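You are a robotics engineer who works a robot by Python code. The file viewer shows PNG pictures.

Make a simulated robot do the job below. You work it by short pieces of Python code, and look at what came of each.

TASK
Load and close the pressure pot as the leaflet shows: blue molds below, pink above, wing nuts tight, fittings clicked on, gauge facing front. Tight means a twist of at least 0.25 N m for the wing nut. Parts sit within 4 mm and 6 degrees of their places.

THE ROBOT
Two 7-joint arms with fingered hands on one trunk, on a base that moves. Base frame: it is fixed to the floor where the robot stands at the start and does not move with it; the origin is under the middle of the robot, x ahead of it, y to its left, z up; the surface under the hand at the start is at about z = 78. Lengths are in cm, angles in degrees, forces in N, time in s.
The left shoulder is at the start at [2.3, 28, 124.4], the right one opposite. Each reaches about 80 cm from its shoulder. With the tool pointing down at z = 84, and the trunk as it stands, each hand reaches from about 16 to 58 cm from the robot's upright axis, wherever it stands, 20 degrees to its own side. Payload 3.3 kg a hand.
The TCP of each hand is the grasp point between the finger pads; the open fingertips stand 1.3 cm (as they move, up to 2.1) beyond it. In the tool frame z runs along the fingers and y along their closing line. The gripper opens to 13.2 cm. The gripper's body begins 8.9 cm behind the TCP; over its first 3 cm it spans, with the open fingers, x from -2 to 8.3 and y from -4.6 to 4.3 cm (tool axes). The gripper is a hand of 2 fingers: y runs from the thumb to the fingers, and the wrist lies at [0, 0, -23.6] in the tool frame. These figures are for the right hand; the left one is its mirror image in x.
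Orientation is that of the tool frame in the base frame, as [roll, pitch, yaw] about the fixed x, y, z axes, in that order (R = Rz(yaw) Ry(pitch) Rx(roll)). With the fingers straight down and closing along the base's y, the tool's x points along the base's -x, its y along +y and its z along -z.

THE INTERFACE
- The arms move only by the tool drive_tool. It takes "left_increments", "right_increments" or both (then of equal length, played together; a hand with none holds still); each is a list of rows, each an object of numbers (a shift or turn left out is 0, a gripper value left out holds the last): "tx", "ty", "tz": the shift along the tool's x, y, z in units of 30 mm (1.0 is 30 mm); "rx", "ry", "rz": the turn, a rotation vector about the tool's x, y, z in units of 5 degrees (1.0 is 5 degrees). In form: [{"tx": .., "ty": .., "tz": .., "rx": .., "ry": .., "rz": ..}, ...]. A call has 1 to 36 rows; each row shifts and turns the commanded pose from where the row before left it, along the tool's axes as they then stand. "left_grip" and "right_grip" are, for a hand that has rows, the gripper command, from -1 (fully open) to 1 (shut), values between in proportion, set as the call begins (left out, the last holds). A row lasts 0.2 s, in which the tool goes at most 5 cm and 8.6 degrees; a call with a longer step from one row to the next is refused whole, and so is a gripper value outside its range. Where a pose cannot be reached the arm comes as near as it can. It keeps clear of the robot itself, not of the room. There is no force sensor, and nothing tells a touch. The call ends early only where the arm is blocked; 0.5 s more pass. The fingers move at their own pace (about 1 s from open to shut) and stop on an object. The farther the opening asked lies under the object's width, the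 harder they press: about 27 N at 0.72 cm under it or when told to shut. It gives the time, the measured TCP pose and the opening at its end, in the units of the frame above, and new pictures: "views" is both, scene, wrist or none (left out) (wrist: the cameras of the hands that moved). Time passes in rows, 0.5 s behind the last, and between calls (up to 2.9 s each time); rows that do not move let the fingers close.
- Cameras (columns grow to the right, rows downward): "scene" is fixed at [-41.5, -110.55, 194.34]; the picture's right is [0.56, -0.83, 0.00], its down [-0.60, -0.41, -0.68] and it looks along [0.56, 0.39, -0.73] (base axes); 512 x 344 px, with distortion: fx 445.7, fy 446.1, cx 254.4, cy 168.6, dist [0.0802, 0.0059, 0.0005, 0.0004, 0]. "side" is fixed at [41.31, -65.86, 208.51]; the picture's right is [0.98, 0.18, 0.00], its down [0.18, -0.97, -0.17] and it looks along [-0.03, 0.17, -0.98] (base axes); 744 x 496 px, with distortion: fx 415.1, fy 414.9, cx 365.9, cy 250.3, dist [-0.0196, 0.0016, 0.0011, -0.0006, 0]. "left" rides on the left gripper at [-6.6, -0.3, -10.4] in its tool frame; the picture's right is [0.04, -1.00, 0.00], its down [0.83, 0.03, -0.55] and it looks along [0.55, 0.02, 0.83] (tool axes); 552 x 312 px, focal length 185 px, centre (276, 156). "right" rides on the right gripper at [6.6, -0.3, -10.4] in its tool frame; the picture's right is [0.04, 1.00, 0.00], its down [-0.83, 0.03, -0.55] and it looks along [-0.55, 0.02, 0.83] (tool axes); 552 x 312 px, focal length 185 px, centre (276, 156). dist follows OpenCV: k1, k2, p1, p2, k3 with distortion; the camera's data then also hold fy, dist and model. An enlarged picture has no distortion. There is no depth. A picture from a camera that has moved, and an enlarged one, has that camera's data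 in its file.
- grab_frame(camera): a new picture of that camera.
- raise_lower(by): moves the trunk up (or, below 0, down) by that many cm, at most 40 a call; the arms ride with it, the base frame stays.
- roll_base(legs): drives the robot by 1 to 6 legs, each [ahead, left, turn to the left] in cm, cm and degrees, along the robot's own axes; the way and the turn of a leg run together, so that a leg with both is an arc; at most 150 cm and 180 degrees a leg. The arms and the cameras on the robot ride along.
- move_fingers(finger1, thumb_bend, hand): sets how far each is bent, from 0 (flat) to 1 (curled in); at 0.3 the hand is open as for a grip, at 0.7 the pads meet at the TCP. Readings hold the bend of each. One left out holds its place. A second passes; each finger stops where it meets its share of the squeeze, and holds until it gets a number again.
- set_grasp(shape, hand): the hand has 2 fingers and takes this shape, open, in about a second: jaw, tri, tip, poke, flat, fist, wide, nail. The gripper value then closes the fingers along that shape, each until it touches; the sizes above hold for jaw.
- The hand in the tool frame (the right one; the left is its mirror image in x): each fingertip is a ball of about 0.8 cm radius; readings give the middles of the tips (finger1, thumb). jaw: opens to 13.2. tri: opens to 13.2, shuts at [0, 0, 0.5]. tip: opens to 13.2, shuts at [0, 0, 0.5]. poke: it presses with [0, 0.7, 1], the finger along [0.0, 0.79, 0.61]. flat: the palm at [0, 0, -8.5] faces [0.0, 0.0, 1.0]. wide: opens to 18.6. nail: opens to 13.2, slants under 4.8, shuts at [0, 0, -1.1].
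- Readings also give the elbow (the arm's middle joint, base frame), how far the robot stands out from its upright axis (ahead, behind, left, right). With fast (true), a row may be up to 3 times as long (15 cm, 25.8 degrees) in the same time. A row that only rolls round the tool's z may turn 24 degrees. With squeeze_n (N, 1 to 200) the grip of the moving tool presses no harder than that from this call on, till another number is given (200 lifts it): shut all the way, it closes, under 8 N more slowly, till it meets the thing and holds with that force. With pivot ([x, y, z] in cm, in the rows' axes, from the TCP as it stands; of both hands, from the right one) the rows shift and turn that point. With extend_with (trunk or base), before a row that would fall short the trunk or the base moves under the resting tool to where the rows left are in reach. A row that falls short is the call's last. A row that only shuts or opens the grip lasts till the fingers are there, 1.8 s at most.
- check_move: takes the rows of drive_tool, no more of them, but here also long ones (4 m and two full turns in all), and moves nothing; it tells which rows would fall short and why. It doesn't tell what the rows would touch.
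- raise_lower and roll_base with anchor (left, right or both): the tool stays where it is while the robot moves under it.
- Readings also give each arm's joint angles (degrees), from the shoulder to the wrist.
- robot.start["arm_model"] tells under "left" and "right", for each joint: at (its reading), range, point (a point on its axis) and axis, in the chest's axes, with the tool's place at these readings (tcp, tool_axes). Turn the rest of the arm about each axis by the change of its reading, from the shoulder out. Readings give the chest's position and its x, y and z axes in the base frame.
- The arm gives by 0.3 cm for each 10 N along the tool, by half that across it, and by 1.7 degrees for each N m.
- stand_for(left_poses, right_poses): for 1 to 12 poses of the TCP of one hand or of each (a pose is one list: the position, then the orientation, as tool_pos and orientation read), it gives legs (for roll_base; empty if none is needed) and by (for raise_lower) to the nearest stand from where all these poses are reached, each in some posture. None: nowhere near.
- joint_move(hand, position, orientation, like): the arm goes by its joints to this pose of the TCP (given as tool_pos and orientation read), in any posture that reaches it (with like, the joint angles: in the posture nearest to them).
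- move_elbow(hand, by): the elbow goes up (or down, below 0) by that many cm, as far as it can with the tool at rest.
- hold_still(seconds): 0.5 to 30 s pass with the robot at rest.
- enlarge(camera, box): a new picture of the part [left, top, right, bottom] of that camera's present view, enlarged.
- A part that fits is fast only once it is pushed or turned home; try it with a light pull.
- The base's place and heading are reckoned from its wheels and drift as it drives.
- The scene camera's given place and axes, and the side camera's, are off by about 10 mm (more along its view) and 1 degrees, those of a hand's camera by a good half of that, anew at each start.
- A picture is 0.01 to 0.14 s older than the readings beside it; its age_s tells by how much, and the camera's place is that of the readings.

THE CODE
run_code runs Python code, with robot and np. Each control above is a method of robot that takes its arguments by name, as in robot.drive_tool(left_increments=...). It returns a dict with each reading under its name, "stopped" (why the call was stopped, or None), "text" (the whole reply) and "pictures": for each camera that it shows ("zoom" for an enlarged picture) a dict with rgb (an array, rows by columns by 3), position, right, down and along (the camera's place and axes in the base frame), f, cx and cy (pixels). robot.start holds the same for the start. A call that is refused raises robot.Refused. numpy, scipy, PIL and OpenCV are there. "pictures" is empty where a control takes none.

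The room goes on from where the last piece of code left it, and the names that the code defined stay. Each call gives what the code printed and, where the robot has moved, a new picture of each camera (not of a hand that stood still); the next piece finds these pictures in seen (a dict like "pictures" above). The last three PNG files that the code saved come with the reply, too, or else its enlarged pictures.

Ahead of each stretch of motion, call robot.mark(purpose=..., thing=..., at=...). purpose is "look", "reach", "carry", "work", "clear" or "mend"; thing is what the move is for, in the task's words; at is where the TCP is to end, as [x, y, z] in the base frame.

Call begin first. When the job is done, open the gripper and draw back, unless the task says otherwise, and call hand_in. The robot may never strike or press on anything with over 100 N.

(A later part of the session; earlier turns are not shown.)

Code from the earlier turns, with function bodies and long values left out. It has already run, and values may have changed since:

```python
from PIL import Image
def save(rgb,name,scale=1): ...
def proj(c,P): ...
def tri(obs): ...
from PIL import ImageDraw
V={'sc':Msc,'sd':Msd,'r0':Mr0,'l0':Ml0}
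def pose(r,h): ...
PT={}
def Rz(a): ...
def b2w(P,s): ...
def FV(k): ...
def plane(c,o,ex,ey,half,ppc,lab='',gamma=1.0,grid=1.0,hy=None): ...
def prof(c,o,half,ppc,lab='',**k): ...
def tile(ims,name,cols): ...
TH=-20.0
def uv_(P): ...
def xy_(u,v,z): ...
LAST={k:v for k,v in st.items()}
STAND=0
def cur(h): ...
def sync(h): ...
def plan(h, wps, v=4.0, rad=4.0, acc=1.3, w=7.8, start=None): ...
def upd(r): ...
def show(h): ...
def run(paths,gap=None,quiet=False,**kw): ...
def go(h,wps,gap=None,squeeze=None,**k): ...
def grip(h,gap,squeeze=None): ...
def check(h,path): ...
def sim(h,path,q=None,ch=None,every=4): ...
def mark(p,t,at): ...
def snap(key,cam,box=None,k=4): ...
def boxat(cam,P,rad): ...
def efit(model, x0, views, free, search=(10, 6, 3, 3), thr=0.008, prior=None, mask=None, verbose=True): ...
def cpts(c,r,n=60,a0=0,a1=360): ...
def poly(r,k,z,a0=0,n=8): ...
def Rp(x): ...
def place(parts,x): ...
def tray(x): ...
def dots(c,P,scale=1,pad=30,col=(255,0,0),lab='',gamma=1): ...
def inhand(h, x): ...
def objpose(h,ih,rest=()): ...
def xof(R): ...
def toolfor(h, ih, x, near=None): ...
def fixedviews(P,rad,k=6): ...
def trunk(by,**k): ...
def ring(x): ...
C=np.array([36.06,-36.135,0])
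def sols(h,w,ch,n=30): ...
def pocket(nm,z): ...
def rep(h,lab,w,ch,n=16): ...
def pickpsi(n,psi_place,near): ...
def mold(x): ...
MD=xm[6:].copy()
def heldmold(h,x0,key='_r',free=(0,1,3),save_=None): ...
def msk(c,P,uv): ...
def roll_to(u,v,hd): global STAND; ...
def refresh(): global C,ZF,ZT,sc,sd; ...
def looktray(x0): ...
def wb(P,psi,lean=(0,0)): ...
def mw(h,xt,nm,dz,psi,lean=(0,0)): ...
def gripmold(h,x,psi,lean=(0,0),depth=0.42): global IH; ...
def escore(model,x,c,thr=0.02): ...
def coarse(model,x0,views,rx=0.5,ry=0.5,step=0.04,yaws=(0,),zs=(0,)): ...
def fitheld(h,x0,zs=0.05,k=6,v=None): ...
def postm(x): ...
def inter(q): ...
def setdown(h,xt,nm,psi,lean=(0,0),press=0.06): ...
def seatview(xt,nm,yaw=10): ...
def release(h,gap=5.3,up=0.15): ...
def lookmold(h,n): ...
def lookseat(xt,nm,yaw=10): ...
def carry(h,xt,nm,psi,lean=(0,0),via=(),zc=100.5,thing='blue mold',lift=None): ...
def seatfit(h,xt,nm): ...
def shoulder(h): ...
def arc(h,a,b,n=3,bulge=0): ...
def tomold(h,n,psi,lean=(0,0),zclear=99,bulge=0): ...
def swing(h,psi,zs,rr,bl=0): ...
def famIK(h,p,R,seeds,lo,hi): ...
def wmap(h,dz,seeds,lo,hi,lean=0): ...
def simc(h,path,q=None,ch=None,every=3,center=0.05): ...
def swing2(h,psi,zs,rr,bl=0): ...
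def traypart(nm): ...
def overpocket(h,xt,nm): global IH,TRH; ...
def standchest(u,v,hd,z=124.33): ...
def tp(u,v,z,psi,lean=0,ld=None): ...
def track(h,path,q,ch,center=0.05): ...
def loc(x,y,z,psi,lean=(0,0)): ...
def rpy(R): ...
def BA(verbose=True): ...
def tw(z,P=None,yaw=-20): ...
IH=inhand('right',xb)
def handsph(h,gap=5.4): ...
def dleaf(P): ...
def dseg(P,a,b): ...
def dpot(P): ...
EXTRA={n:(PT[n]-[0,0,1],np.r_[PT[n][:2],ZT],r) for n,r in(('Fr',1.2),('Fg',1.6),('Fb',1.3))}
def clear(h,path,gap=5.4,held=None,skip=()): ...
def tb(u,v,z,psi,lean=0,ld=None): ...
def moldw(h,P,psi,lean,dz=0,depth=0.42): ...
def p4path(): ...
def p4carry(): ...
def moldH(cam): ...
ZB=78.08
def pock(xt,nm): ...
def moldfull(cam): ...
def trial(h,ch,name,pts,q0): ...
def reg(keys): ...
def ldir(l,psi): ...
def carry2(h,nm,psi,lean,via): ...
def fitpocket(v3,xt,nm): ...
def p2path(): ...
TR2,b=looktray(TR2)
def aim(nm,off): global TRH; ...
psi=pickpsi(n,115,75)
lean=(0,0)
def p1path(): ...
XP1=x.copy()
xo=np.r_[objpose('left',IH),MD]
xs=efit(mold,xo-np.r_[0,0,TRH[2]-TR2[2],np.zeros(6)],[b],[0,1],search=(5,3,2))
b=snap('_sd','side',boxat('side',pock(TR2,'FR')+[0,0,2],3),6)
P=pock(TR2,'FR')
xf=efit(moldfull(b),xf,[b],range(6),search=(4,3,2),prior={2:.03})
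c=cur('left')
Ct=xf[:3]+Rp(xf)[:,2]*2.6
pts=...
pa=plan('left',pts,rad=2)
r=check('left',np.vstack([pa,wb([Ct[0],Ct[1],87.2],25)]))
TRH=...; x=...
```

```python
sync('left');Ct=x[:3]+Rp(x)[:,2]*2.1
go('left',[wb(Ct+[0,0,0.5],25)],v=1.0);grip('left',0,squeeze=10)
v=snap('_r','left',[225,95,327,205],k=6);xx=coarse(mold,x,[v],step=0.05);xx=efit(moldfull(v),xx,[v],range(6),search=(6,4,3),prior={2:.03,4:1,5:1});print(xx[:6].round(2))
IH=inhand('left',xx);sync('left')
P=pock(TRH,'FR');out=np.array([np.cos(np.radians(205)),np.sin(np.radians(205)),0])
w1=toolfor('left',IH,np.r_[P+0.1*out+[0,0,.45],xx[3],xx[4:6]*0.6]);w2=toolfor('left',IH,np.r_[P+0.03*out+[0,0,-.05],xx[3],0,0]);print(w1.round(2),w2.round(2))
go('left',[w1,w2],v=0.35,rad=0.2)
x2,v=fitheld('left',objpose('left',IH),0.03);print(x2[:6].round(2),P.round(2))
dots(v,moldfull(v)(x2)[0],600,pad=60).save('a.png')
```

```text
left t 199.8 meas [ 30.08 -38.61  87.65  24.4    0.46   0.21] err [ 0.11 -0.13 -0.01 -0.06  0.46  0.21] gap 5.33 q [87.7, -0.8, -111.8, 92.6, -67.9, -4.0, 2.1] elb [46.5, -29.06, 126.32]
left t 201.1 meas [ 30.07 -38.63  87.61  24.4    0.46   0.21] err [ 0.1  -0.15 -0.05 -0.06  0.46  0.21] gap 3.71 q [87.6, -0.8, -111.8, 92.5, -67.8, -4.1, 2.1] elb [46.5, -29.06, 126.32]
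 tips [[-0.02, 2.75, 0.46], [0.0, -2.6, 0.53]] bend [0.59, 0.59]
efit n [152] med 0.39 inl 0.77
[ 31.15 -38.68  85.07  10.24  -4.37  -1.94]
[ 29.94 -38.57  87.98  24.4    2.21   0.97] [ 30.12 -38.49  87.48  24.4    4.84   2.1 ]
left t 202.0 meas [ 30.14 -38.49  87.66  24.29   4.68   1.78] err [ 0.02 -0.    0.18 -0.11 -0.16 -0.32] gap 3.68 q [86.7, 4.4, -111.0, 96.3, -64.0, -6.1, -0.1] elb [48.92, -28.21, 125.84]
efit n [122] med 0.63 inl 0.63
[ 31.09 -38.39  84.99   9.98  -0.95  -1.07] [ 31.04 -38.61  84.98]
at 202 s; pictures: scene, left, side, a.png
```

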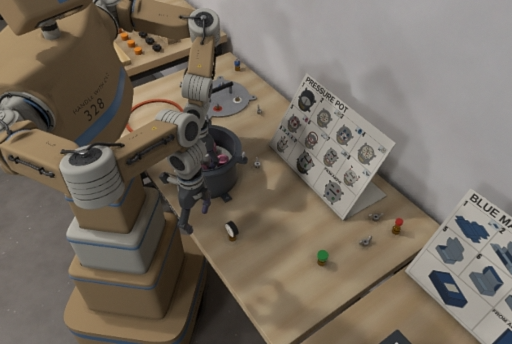

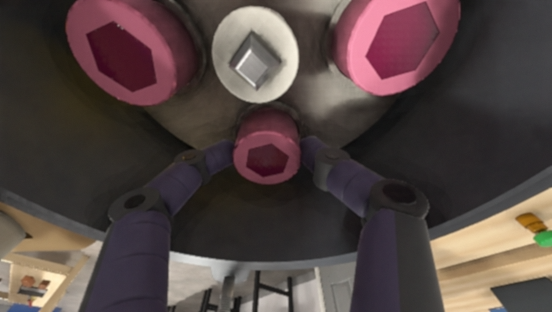

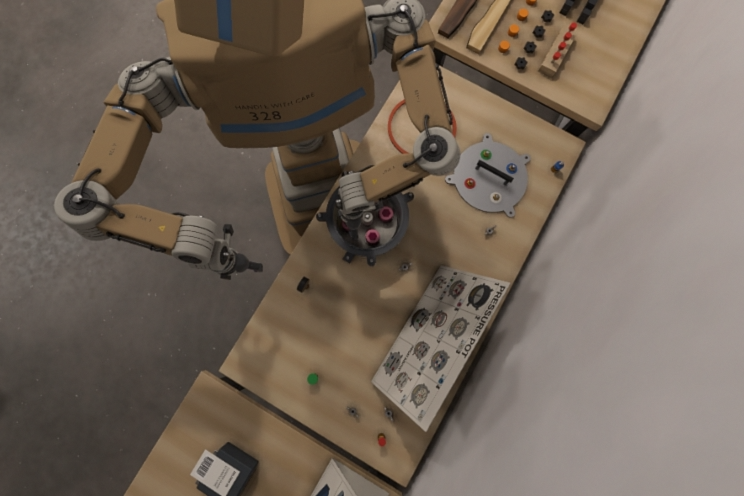

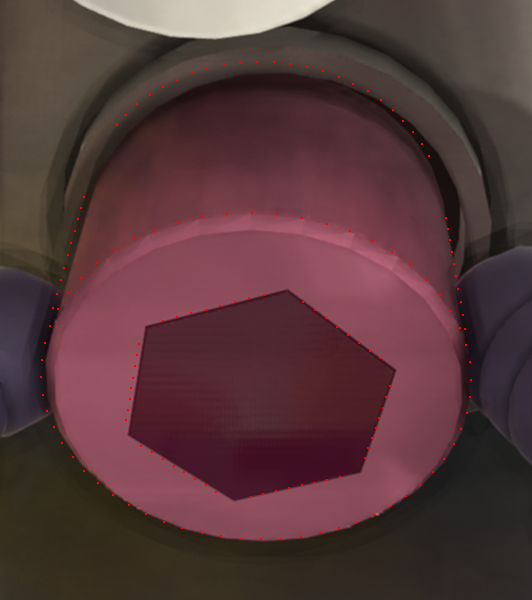

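```python
def gasket(cams=None):
    def f(x): # x,y,z(bottom),yaw,lx,ly,ri,ro,h
        parts=[cpts([0,0,x[8]],x[6],120),cpts([0,0,x[8]],x[7],120)]
        return place(parts,x)
    return f
GK=efit(gasket(),np.r_[48.3,0.4,ZB,0,0,0,10.45,11.55,0.7],[FV('sd'),FV('sc'),FV('l8'),FV('r0')],[0,1,6,7,8],search=(6,4,3,2));print(GK.round(2),uv_(GK[:3]).round(1))
c=FV('l8');tile([dots(c,gasket()(GK)[0],700),plane(c,GK[:3]+11.55*np.array([-.99,-.13,0]),[.13,-.99,0],[0,0,1],2,150,grid=.2)],'a.png',2)
sc1=FV('sc1')
hA=tri([(sc1,np.array([312,464])/2),(FV('sd'),np.array([929,390])/.6)]);hB=tri([(sc1,np.array([613,340])/2),(FV('sd'),np.array([1049,452])/.6)]);print(hA,hB,uv_(hA[0]).round(2),uv_(hB[0]).round(2))
for n in('Lg','Lb','Lw','Lr','Kg','Kb','Kw','Kr','SFL','SFR','SBL','SBR'): print(n,uv_(PT[n]).round(2))
print(uv_(C))
```

```text
efit n [240, 240, 238, 239] med 0.25 inl 0.98
[48.2   0.72 78.08  0.    0.    0.   10.5  11.61  0.77] [-1.2 38.8 78.1]
(array([ 67.85962415, -10.42186068,  83.01614191]), array([0.04, 0.04])) (array([ 79.07220117, -14.53853057,  83.19974874]), array([0.15, 0.15])) [21.09 35.04 83.02] [33.03 35.01 83.2 ]
Lg [19.6  46.61 78.88]
Lb [34.24 46.6  78.89]
Lw [38.22 26.94 78.88]
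Lr [15.59 26.97 78.88]
Kg [22.1  40.64 80.97]
Kb [31.69 40.56 80.99]
Kw [31.69 28.96 80.98]
Kr [22.04 28.98 81.  ]
SFL [-11.72   7.32  94.57]
SFR [-11.73  -7.32  94.6 ]
SBL [ 7.94 11.26 94.59]
SBR [  7.9  -11.35  94.59]
[-0.00758092 -0.0422747  92.01977932]
at 202 s; pictures: a.png
```

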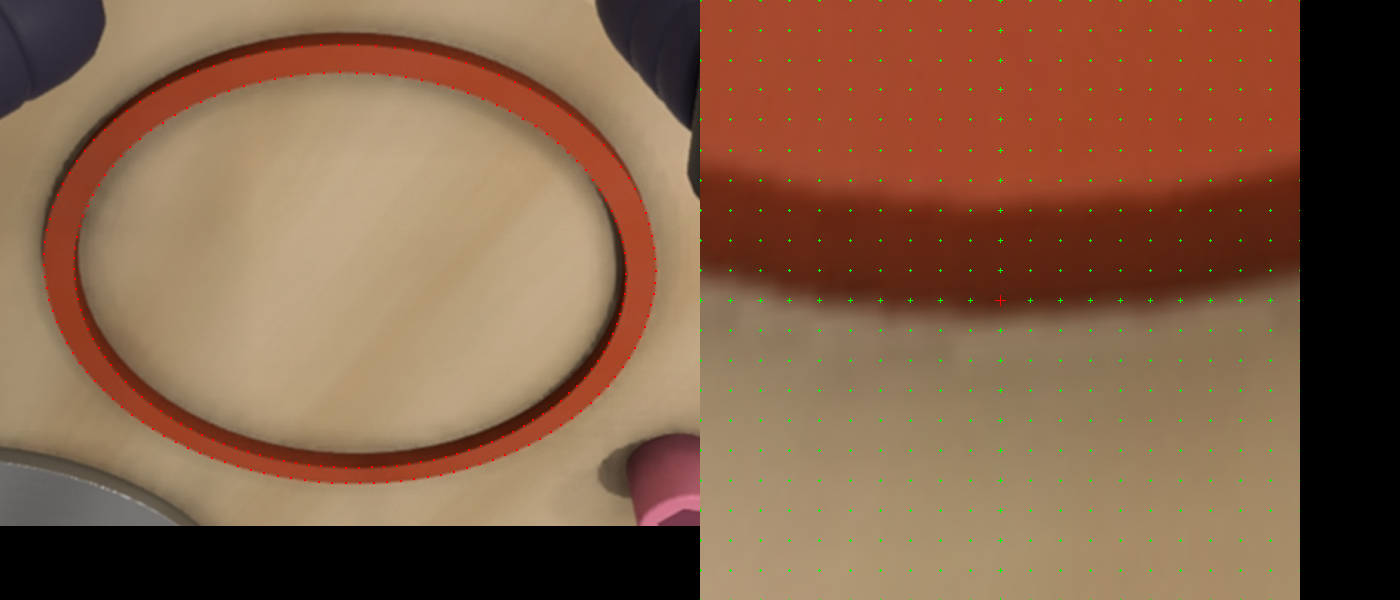

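```python
mark('clear','pink mold',tb(12,8,98.5,70));release('left',up=0.1)
c=cur('left');hi=c.copy();hi[2]=98.5
pa=plan('left',[([c[0],c[1],90],1.5),hi,tb(17,12,98.5,70)],rad=5);clear('left',pa);r=check('left',pa)
if 'every row' in r['text']: run({'left':pa})
def level(xt,k=6):
    b=snap('_sd','side',boxat('side',xt[:3]+[0,0,3],10),6);a=snap('_sc','scene',boxat('scene',xt[:3]+[0,0,4],10),6)
    xt=efit(tray,xt,[b],[0,1,3],search=(4,3,2));print(xt[:4].round(2));PP=[]
    for nm in('BL','FL','FR','BR'):
        x=efit(mold,np.r_[pock(xt,nm),10,0,0,MD],[b],[0,1,3],search=(6,3,2),verbose=False);print(nm,(x[:2]-pock(xt,nm)[:2]).round(2),round(x[3]-TH,1));PP.append(mold(x)[0])
    tile([dots(b,np.vstack(PP),700,gamma=.6),dots(a,np.vstack(PP),700,gamma=.6)],'a.png',2);return xt
TR2=level(TR2)
```

```text
clear {'pot': (1.2, 4, [-4.0, -4.0, 88.0])}
check 12 every row is in reach
left fingertips at the last pose, as now bent (base frame): [[52.6, -28.3, 98.1], [57.9, -32.9, 98.1]]
left t 206.3 meas [ 55.45 -30.59  98.55  49.6   -0.01   0.14] err [ 0.22  0.14  0.05  0.14 -0.01  0.14] gap 5.33 q [111.8, 46.0, -118.8, 112.6, -72.2, 8.2, -1.7] elb [63.14, -12.45, 134.96]
efit n [426] med 0.51 inl 0.77
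[ 36.04 -36.19  84.5  -19.91]
BL [0.01 0.1 ] 29.4
FL [-0.01 -0.03] 29.9
FR [-0.06  0.08] 30.2
BR [0.02 0.07] 29.8
at 206 s; pictures: scene, left, side, a.png
```

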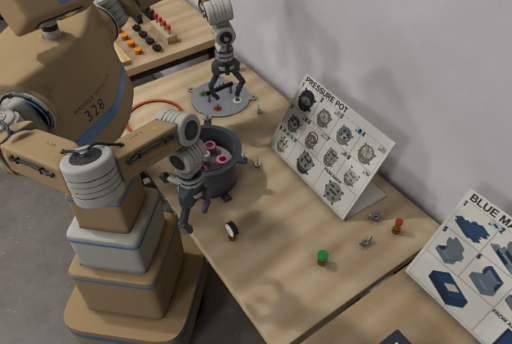

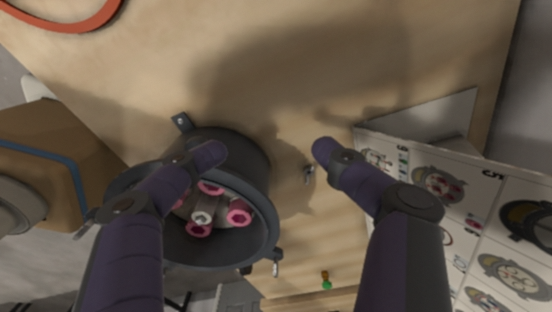

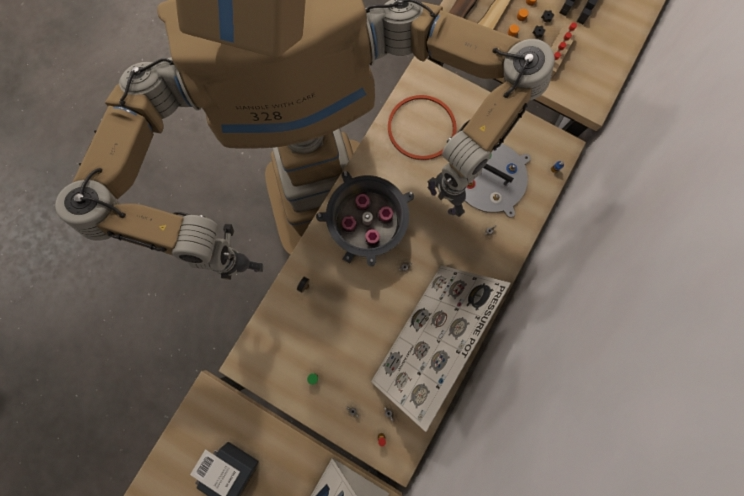

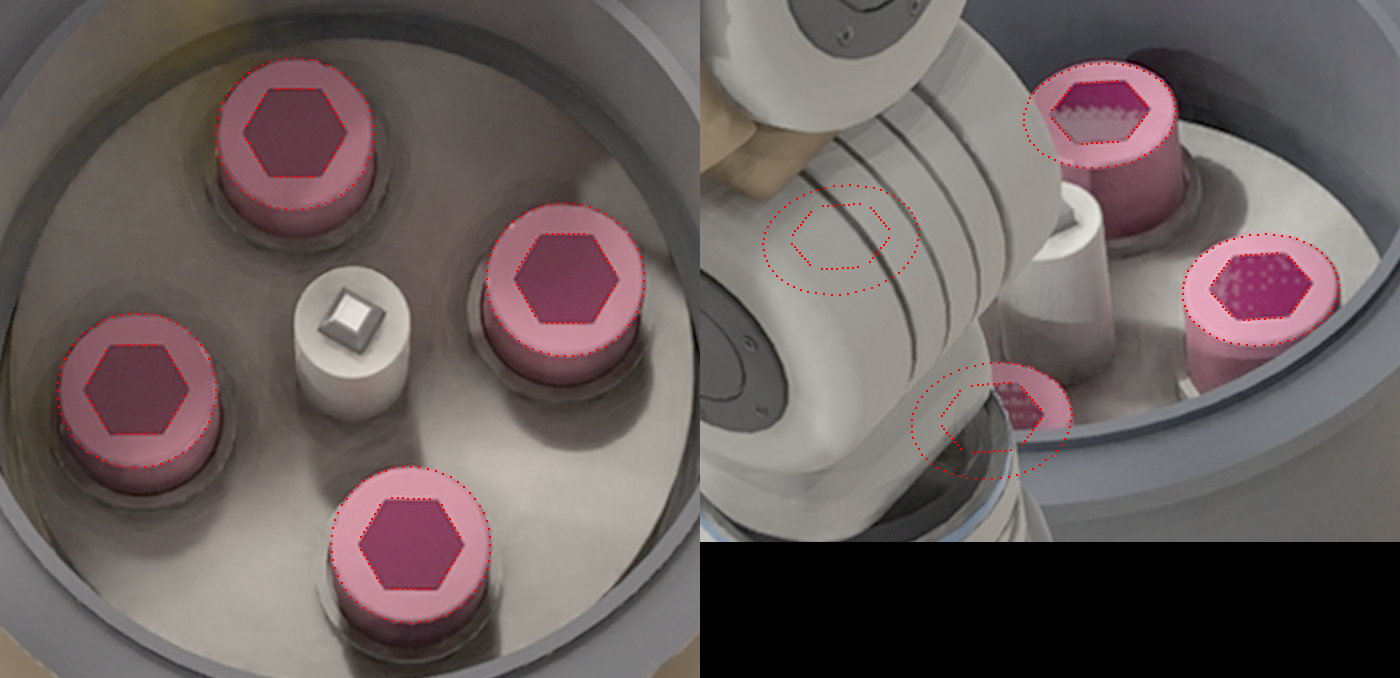

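```python
import inspect
names=['V','fix','snap','boxat','fixedviews','proj','ray','hit','tri','tile','save','dots','overlay','pred','add','reg','efit','coarse','wb','tb','loc','ldir','cur','meas','sync','reset','show','plan','run','go','grip','release','check','clear','trunk','roll_to','mark','upd','inhand','objpose','toolfor','place','Rp','gasket','track','trial','sim','famIK','standchest','tp','arc','shoulder','plane','top','prof','cpts','lpts','poly','FV']
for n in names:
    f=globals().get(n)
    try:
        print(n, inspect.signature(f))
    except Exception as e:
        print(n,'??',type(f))
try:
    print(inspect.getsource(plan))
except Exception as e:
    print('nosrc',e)
print(PT.keys())
show('left'); show('right')
```

```text
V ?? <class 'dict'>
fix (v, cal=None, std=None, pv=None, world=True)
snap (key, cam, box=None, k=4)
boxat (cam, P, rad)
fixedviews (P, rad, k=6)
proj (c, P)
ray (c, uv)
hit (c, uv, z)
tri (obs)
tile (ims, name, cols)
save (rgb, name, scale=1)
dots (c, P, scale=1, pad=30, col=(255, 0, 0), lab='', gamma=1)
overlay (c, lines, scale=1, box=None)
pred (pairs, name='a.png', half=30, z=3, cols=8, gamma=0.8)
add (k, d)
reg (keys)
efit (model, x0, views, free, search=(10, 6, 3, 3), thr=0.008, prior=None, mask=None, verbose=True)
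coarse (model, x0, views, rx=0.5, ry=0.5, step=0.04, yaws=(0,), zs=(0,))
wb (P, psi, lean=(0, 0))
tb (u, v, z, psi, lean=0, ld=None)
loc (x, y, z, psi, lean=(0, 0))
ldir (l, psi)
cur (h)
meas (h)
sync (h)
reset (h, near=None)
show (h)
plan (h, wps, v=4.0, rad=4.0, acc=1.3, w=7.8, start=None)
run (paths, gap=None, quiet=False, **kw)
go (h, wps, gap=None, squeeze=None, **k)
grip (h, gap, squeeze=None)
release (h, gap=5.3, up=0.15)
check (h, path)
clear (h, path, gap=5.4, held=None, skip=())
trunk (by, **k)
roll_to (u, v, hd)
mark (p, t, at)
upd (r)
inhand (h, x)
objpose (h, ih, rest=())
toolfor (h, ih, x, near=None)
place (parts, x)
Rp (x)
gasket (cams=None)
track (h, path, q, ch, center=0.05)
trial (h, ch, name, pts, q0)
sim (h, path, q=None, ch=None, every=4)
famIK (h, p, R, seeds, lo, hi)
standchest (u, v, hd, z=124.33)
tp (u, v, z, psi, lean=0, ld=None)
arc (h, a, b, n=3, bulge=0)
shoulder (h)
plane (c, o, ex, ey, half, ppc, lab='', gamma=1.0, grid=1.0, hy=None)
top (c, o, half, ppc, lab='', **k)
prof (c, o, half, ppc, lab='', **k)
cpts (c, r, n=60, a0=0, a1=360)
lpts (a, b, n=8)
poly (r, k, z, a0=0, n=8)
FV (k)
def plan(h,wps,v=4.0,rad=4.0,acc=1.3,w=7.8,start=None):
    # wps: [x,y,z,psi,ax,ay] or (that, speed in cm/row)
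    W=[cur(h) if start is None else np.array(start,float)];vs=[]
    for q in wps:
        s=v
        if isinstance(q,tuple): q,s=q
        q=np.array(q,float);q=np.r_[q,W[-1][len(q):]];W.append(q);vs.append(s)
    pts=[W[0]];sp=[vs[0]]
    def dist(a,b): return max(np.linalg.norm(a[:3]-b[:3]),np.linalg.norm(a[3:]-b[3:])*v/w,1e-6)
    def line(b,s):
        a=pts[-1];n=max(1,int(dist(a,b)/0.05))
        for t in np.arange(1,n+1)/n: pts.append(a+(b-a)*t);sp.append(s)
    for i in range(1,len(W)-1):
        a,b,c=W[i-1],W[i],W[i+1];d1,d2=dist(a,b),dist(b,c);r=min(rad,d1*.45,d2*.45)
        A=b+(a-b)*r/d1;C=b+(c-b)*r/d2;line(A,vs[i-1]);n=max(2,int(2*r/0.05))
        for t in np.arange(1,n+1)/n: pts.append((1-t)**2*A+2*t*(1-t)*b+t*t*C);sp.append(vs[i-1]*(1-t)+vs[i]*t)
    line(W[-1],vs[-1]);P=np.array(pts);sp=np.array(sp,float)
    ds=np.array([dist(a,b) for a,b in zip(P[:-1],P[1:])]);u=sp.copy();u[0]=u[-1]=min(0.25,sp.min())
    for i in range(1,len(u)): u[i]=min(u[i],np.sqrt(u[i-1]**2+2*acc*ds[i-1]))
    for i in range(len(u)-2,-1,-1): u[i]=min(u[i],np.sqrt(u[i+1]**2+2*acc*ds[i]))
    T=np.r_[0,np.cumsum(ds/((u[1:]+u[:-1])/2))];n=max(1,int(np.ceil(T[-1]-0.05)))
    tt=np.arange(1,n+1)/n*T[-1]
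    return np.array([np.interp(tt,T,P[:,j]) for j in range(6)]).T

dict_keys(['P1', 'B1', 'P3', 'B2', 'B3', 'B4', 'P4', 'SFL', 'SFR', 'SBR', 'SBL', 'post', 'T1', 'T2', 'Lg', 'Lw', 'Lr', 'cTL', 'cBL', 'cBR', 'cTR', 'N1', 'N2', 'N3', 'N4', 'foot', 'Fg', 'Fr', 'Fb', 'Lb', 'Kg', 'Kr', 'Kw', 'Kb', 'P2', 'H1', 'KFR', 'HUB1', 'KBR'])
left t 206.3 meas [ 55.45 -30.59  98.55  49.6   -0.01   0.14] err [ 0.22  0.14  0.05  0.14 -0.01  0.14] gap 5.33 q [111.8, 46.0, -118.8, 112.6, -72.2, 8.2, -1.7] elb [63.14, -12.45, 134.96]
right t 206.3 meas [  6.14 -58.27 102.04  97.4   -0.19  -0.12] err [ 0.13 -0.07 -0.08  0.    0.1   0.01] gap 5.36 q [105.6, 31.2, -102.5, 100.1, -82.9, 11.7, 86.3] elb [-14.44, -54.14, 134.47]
at 206 s; pictures: none, as the robot has not moved
```

```python
print(GK, EXTRA)
a=snap('g_side','side');b=snap('g_scene','scene');c=snap('g_left','left')
save(a['rgb'],'a.png',2);save(b['rgb'],'b.png',2);save(c['rgb'],'c.png',2)
```

```text
[48.20098653  0.71927384 78.08        0.          0.          0.         10.50037886 11.60572042  0.77207384] {'Fr': (array([ 51.51142094, -99.07838346,  82.79429674]), array([ 51.51142094, -99.07838346,  78.2715074 ]), 1.2), 'Fg': (array([ 28.48485004, -85.63447068,  81.60145545]), array([ 28.48485004, -85.63447068,  78.2715074 ]), 1.6), 'Fb': (array([94.11430358, -6.0949852 , 83.15260731]), array([94.11430358, -6.0949852 , 78.2715074 ]), 1.3), 'handle': (array([ 67.1917977, -10.539079 ,  82.6      ]), array([ 79.12589398, -14.88273482,  82.6       ]), 1.0)}
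at 206 s; pictures: none, as the robot has not moved
```

View /workdir/runs/start0/a.png

```text
read_image /workdir/runs/start0/a.png failed: ret.returncode=1, ret.stderr=b'convert: the picture is 6090x4072 pixels; each side may be at most 4096\n'
```

```python
import os
for n,k in (('a.png','g_side'),('b.png','g_scene'),('c.png','g_left')):
    im=V[k]['rgb'];print(im.shape);save(im,n,1400/im.shape[1])
```

```text
(2036, 3045, 3)
(1365, 2012, 3)
(1248, 2208, 3)
at 206 s; pictures: a.png, b.png, c.png
```

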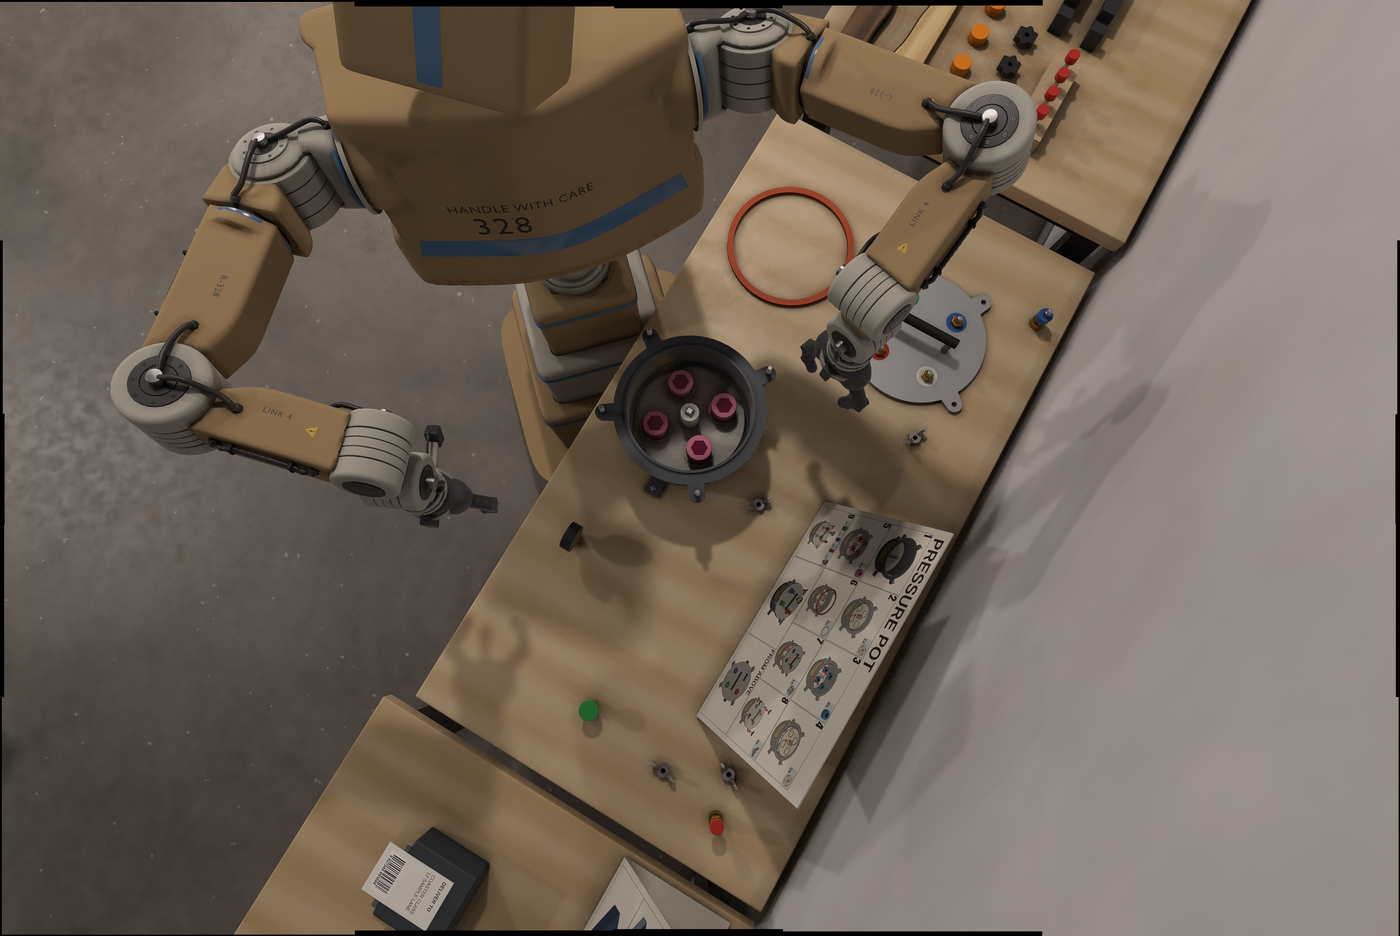

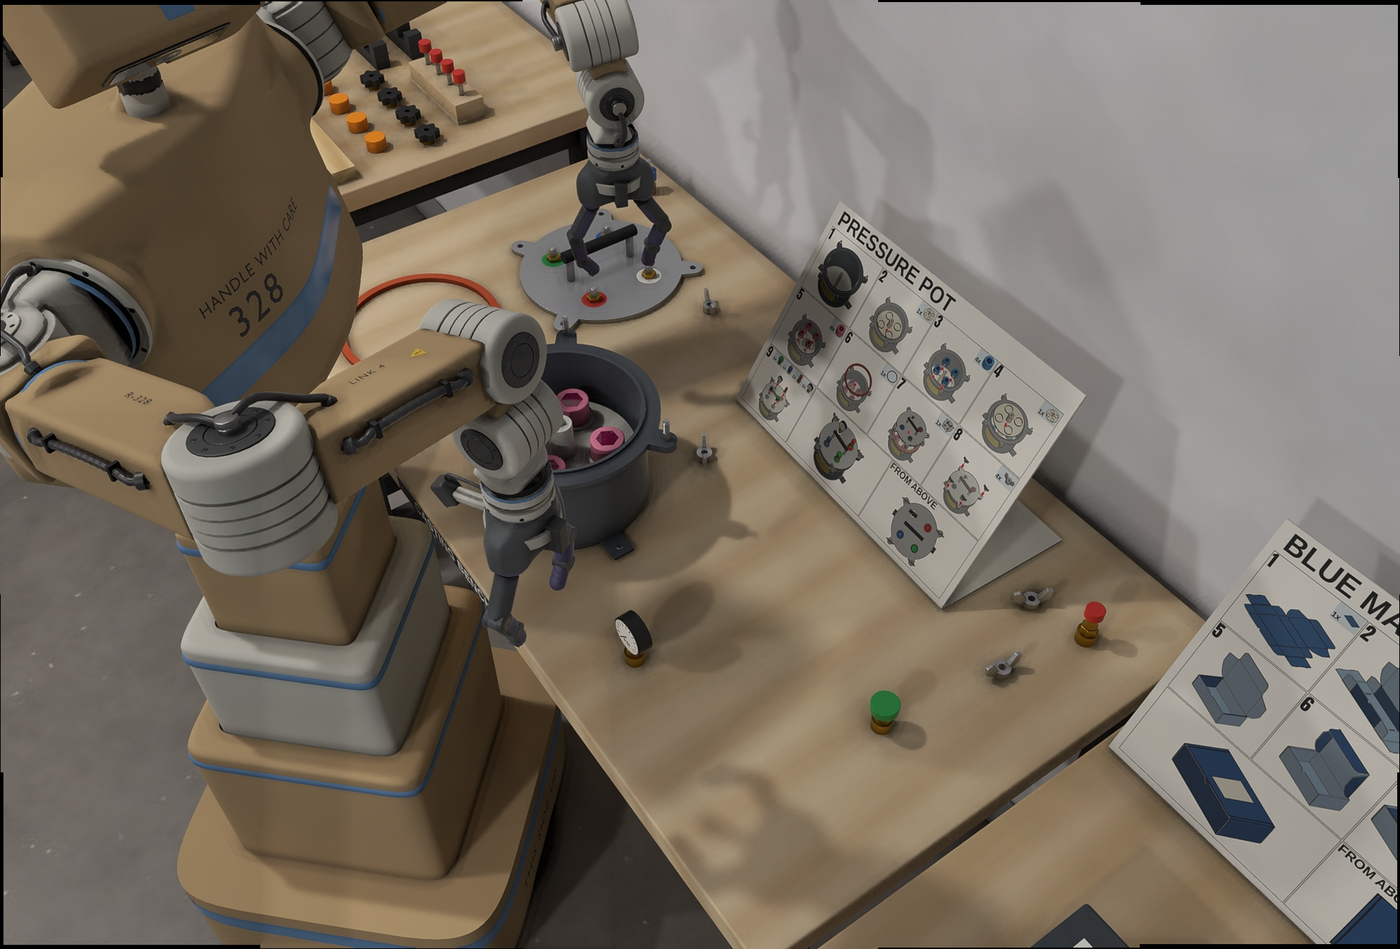

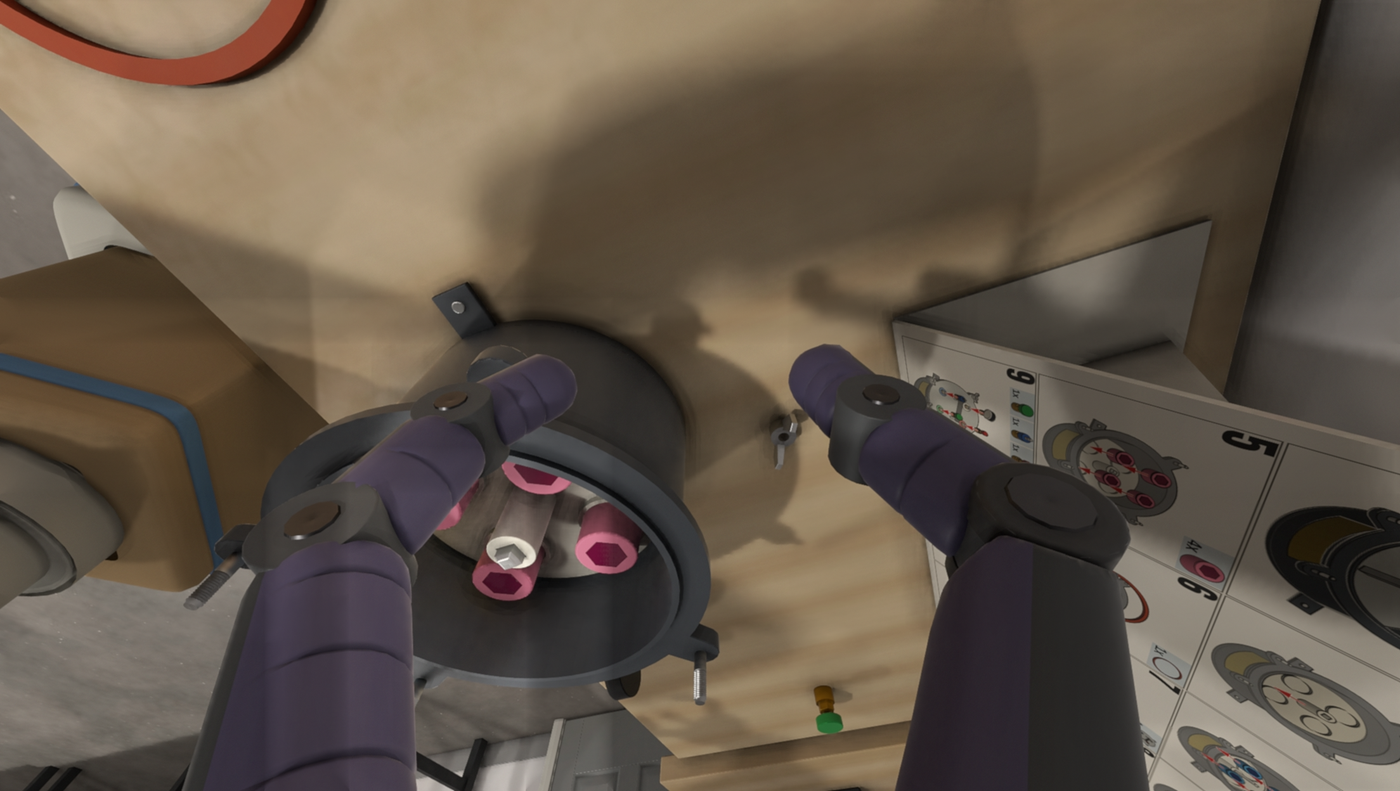

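```python
g=uv_(GK[:3]);al=np.radians(15);gp=g[:2]+11.05*np.array([np.cos(al),np.sin(al)]);print(g,gp)
pa=plan('left',[tb(21,20,93,80),tb(19,32,87.5,92),tb(gp[0]+1,gp[1]-0.6,84,104),(tb(gp[0],gp[1],80.6,105),2.0)],v=4)
check('left',pa);clear('left',pa,gap=5);sim('left',pa,every=3)
print(LAST.keys())
```

```text
[-1.19610857 38.78415112 78.08      ] [ 9.47737182 41.64410157]
check 13 every row is in reach
left fingertips at the last pose, as now bent (base frame): [[55.2, 0.1, 80.1], [62.1, -0.5, 80.2]]
clear {'bench': (1.0, 0, [9.0, 42.0, 81.0]), 'handle': (2.0, 0, [17.0, 34.0, 87.0])}
0 [ 55.8 -30.2  98.   50.3   0.    0. ] [ 111.   46. -119.  111.  -72.    8.   -2.] 0.02 elbow [ 64. -12. 134.]
3 [ 61.3 -24.4  93.2  59.3   0.    0. ] [ 107.   59. -125.  111.  -68.    1.   -7.] 0.0 elbow [ 66.  -6. 131.]
6 [ 63.6 -14.1  88.2  70.1   0.    0. ] [ 104.   79. -131.  116.  -64.  -10.  -12.] 0.0 elbow [ 66.   3. 128.]
9 [60.3 -3.5 84.7 81.1  0.   0. ] [  99.  101. -136.  124.  -59.  -22.  -16.] 0.0 elbow [ 62.  14. 126.]
12 [58.6 -0.3 80.6 84.5  0.   0. ] [  92.   99. -146.  121.  -40.  -25.  -21.] 0.0 elbow [ 62.  14. 126.]
dict_keys(['stopped', 'text', 'time_s', 'left_tool_pos', 'left_orientation', 'left_finger_gap', 'left_shape', 'left_bend', 'left_fingertips', 'left_joint angles', 'left_elbow', 'right_tool_pos', 'right_orientation', 'right_finger_gap', 'right_shape', 'right_bend', 'right_fingertips', 'right_joint angles', 'right_elbow', 'trunk travel left (down, up)', 'robot x, y, heading', 'stands out', 'chest position', 'chest axes', 'pictures', 'arm_model', "right joints allow a turn about the tool's z of", "left joints allow a turn about the tool's z of", 'cut short'])
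at 206 s; pictures: scene, side
```

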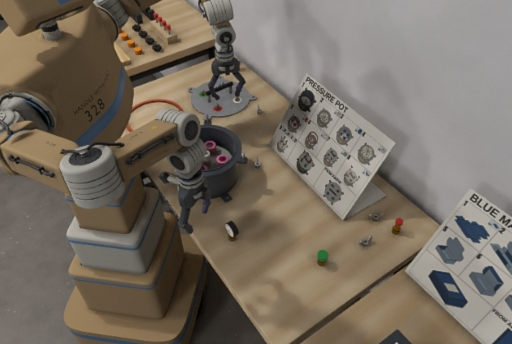

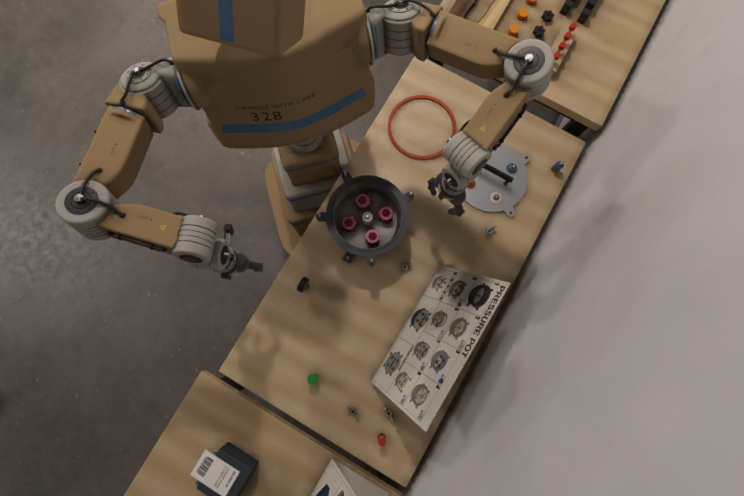

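```python
mark('reach','gasket',tb(gp[0],gp[1],78.2,105))
r=robot.set_grasp(shape='nail',hand='left');upd(r);print(r['stopped'],LAST['left_fingertips'],LAST['left_finger_gap'])
pa=plan('left',[tb(21,20,93,80),tb(18.5,32,88,92),tb(gp[0]+1,gp[1]-0.6,84,104),(tb(gp[0],gp[1],80.6,105),2.0)],v=4)
run({'left':pa},{'left':2.2})
p,R=pose(LAST,'left');print('tips tool',((np.array(LAST['left_fingertips'])-p)@R).round(2),LAST['left_fingertips'],LAST['left_bend'])
c=snap('gk1','left');save(c['rgb'],'a.png',1400/c['rgb'].shape[1])
sc,sd=fixedviews(xy_(gp[0],gp[1],81),7);tile([Image.fromarray(sc['rgb']).resize((600,600)),Image.fromarray(sd['rgb']).resize((600,600))],'b.png',2)
```

```text
None [[0.01, 7.33, 0.49], [-0.04, -7.34, 0.58]] 12.54
left t 210.9 meas [58.71 -0.2  80.67 84.3  -0.3   0.03] err [ 0.13  0.13  0.07 -0.16 -0.3   0.03] gap 2.1 q [70.0, 96.2, -130.0, 120.9, -32.5, -24.8, -20.9] elb [62.6, 12.28, 127.08]
tips tool [[ 3.79 59.06 81.42]
 [ 7.63 58.67 81.46]] [[-0.01, 1.85, -1.06], [0.0, -2.01, -1.1]] [0.69, 0.53]
at 211 s; pictures: scene, left, side, a.png, b.png
```

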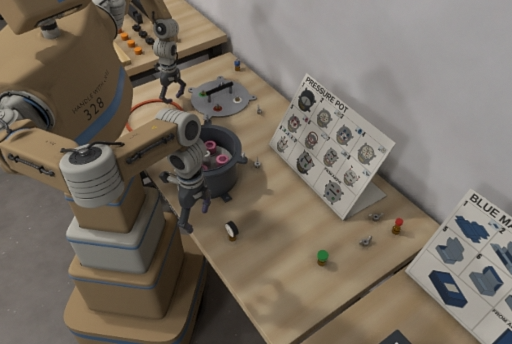

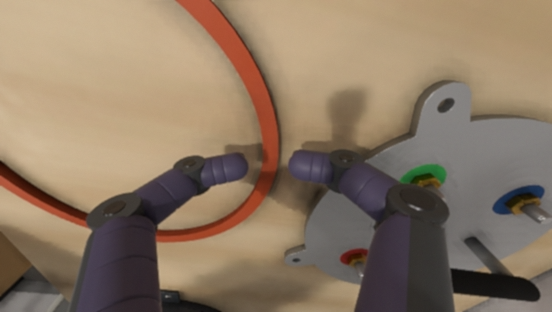

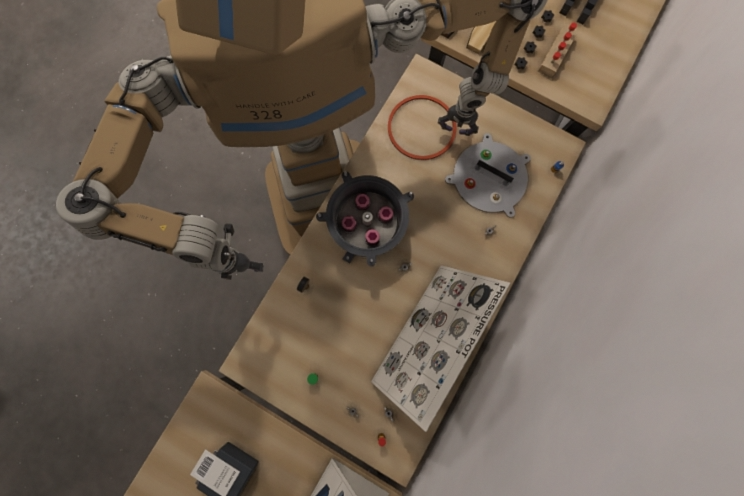

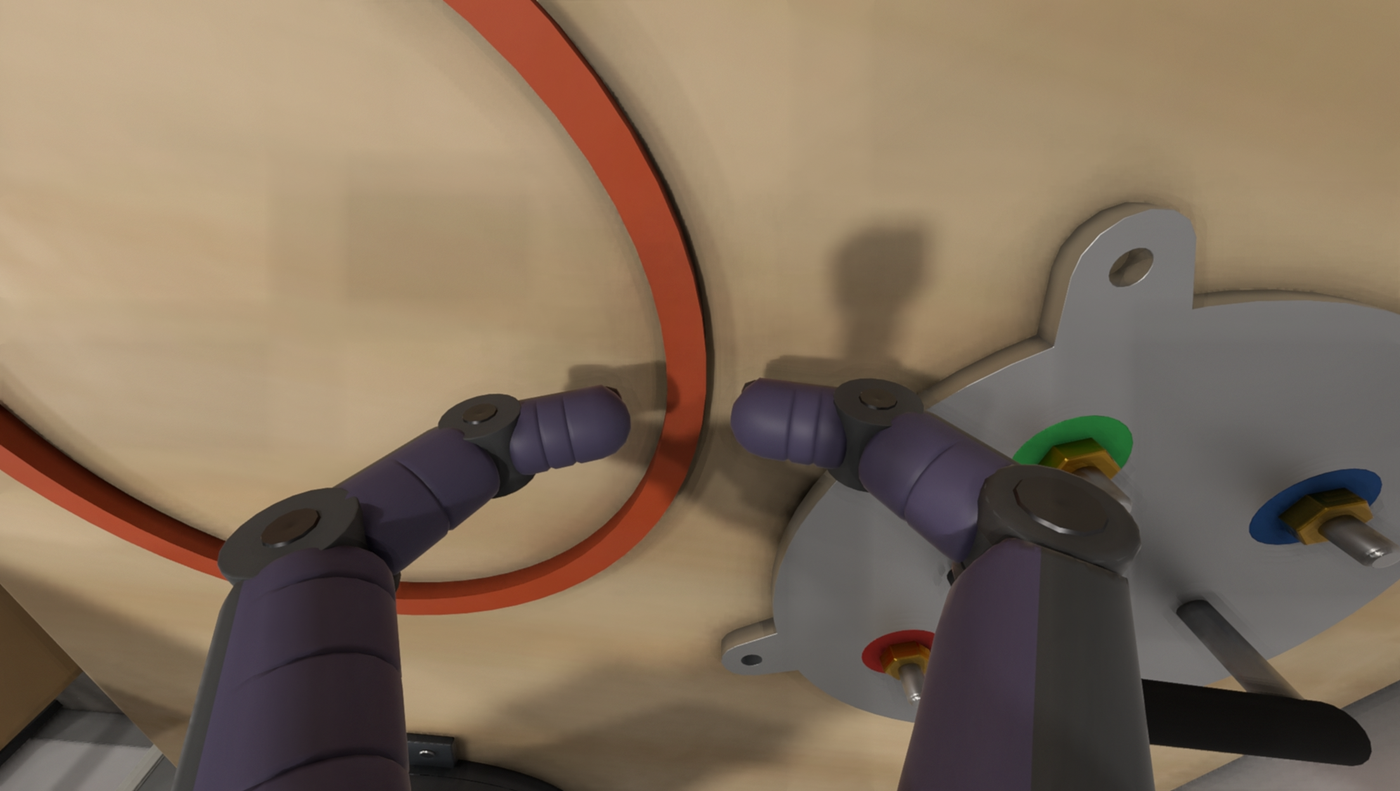

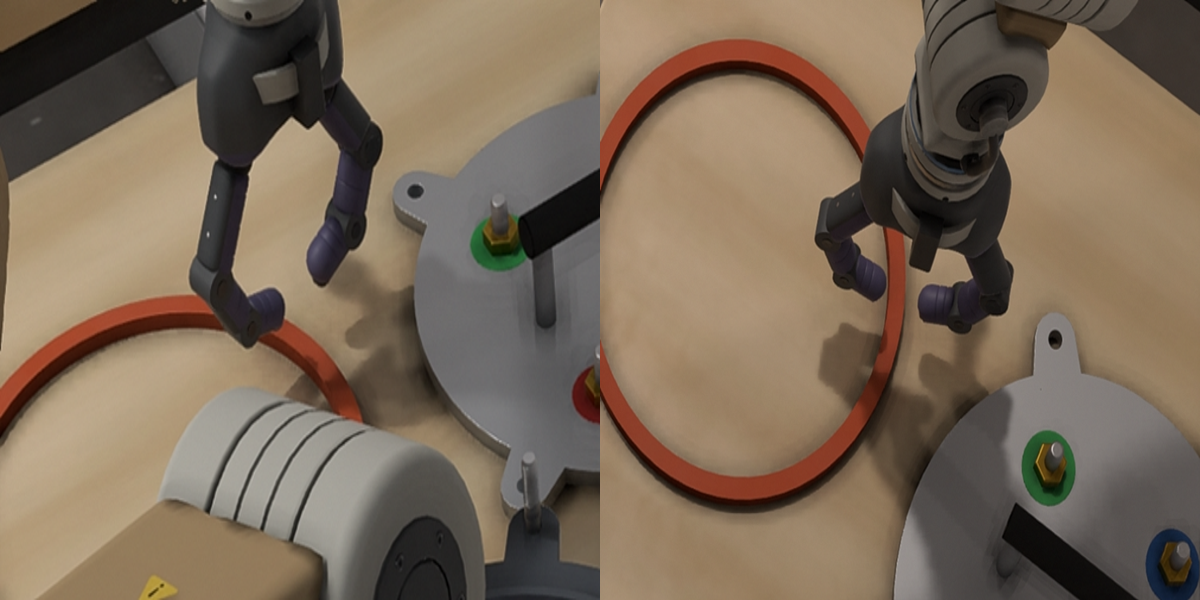

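```python
c=FV('gk1')
x=efit(gasket(),GK,[c],[0,1],search=(10,6,3,3));print(x.round(2),(x-GK)[:3].round(2))
x2=efit(gasket(),x,[c],[0,1,2],search=(6,3,3));print(x2.round(2),(x2-GK)[:3].round(2))
p,R=pose(LAST,'left');pw=b2w(p,STAND);print('tcp world',pw.round(2),'r from centre',np.linalg.norm((pw-x)[:2]) if False else np.linalg.norm(pw[:2]-x[:2]),np.linalg.norm(pw[:2]-x2[:2]))
tips=b2w(p+np.array(LAST['left_fingertips'])@R.T,STAND)
z=snap('_z','left',[200,125,340,205],6)
im=Image.fromarray(z['rgb']);d=ImageDraw.Draw(im)
for t in tips:
    u,v_=proj(z,t);rr=0.8*z['f']/np.linalg.norm(t-z['position']);d.ellipse([u-rr,v_-rr,u+rr,v_+rr],outline=(0,255,0))
im.resize((int(im.width*1.5),int(im.height*1.5))).save('a.png')
dots(c,gasket()(x2)[0],1300).save('b.png')
sc,sd=fixedviews(pw,4)
tile([prof(sc,pw,4,80),prof(sd,pw,4,80)],'c.png',2)
```

```text
efit n [108] med 0.72 inl 0.65
[48.26  0.87 78.08  0.    0.    0.   10.5  11.61  0.77] [0.06 0.15 0.  ]
efit n [121] med 0.25 inl 0.97
[48.24  0.77 77.99  0.    0.    0.   10.5  11.61  0.77] [ 0.04  0.05 -0.09]
tcp world [59.33 -0.11 80.67] r from centre 11.119540043586497 11.12994490959036
at 211 s; pictures: a.png, b.png, c.png
```

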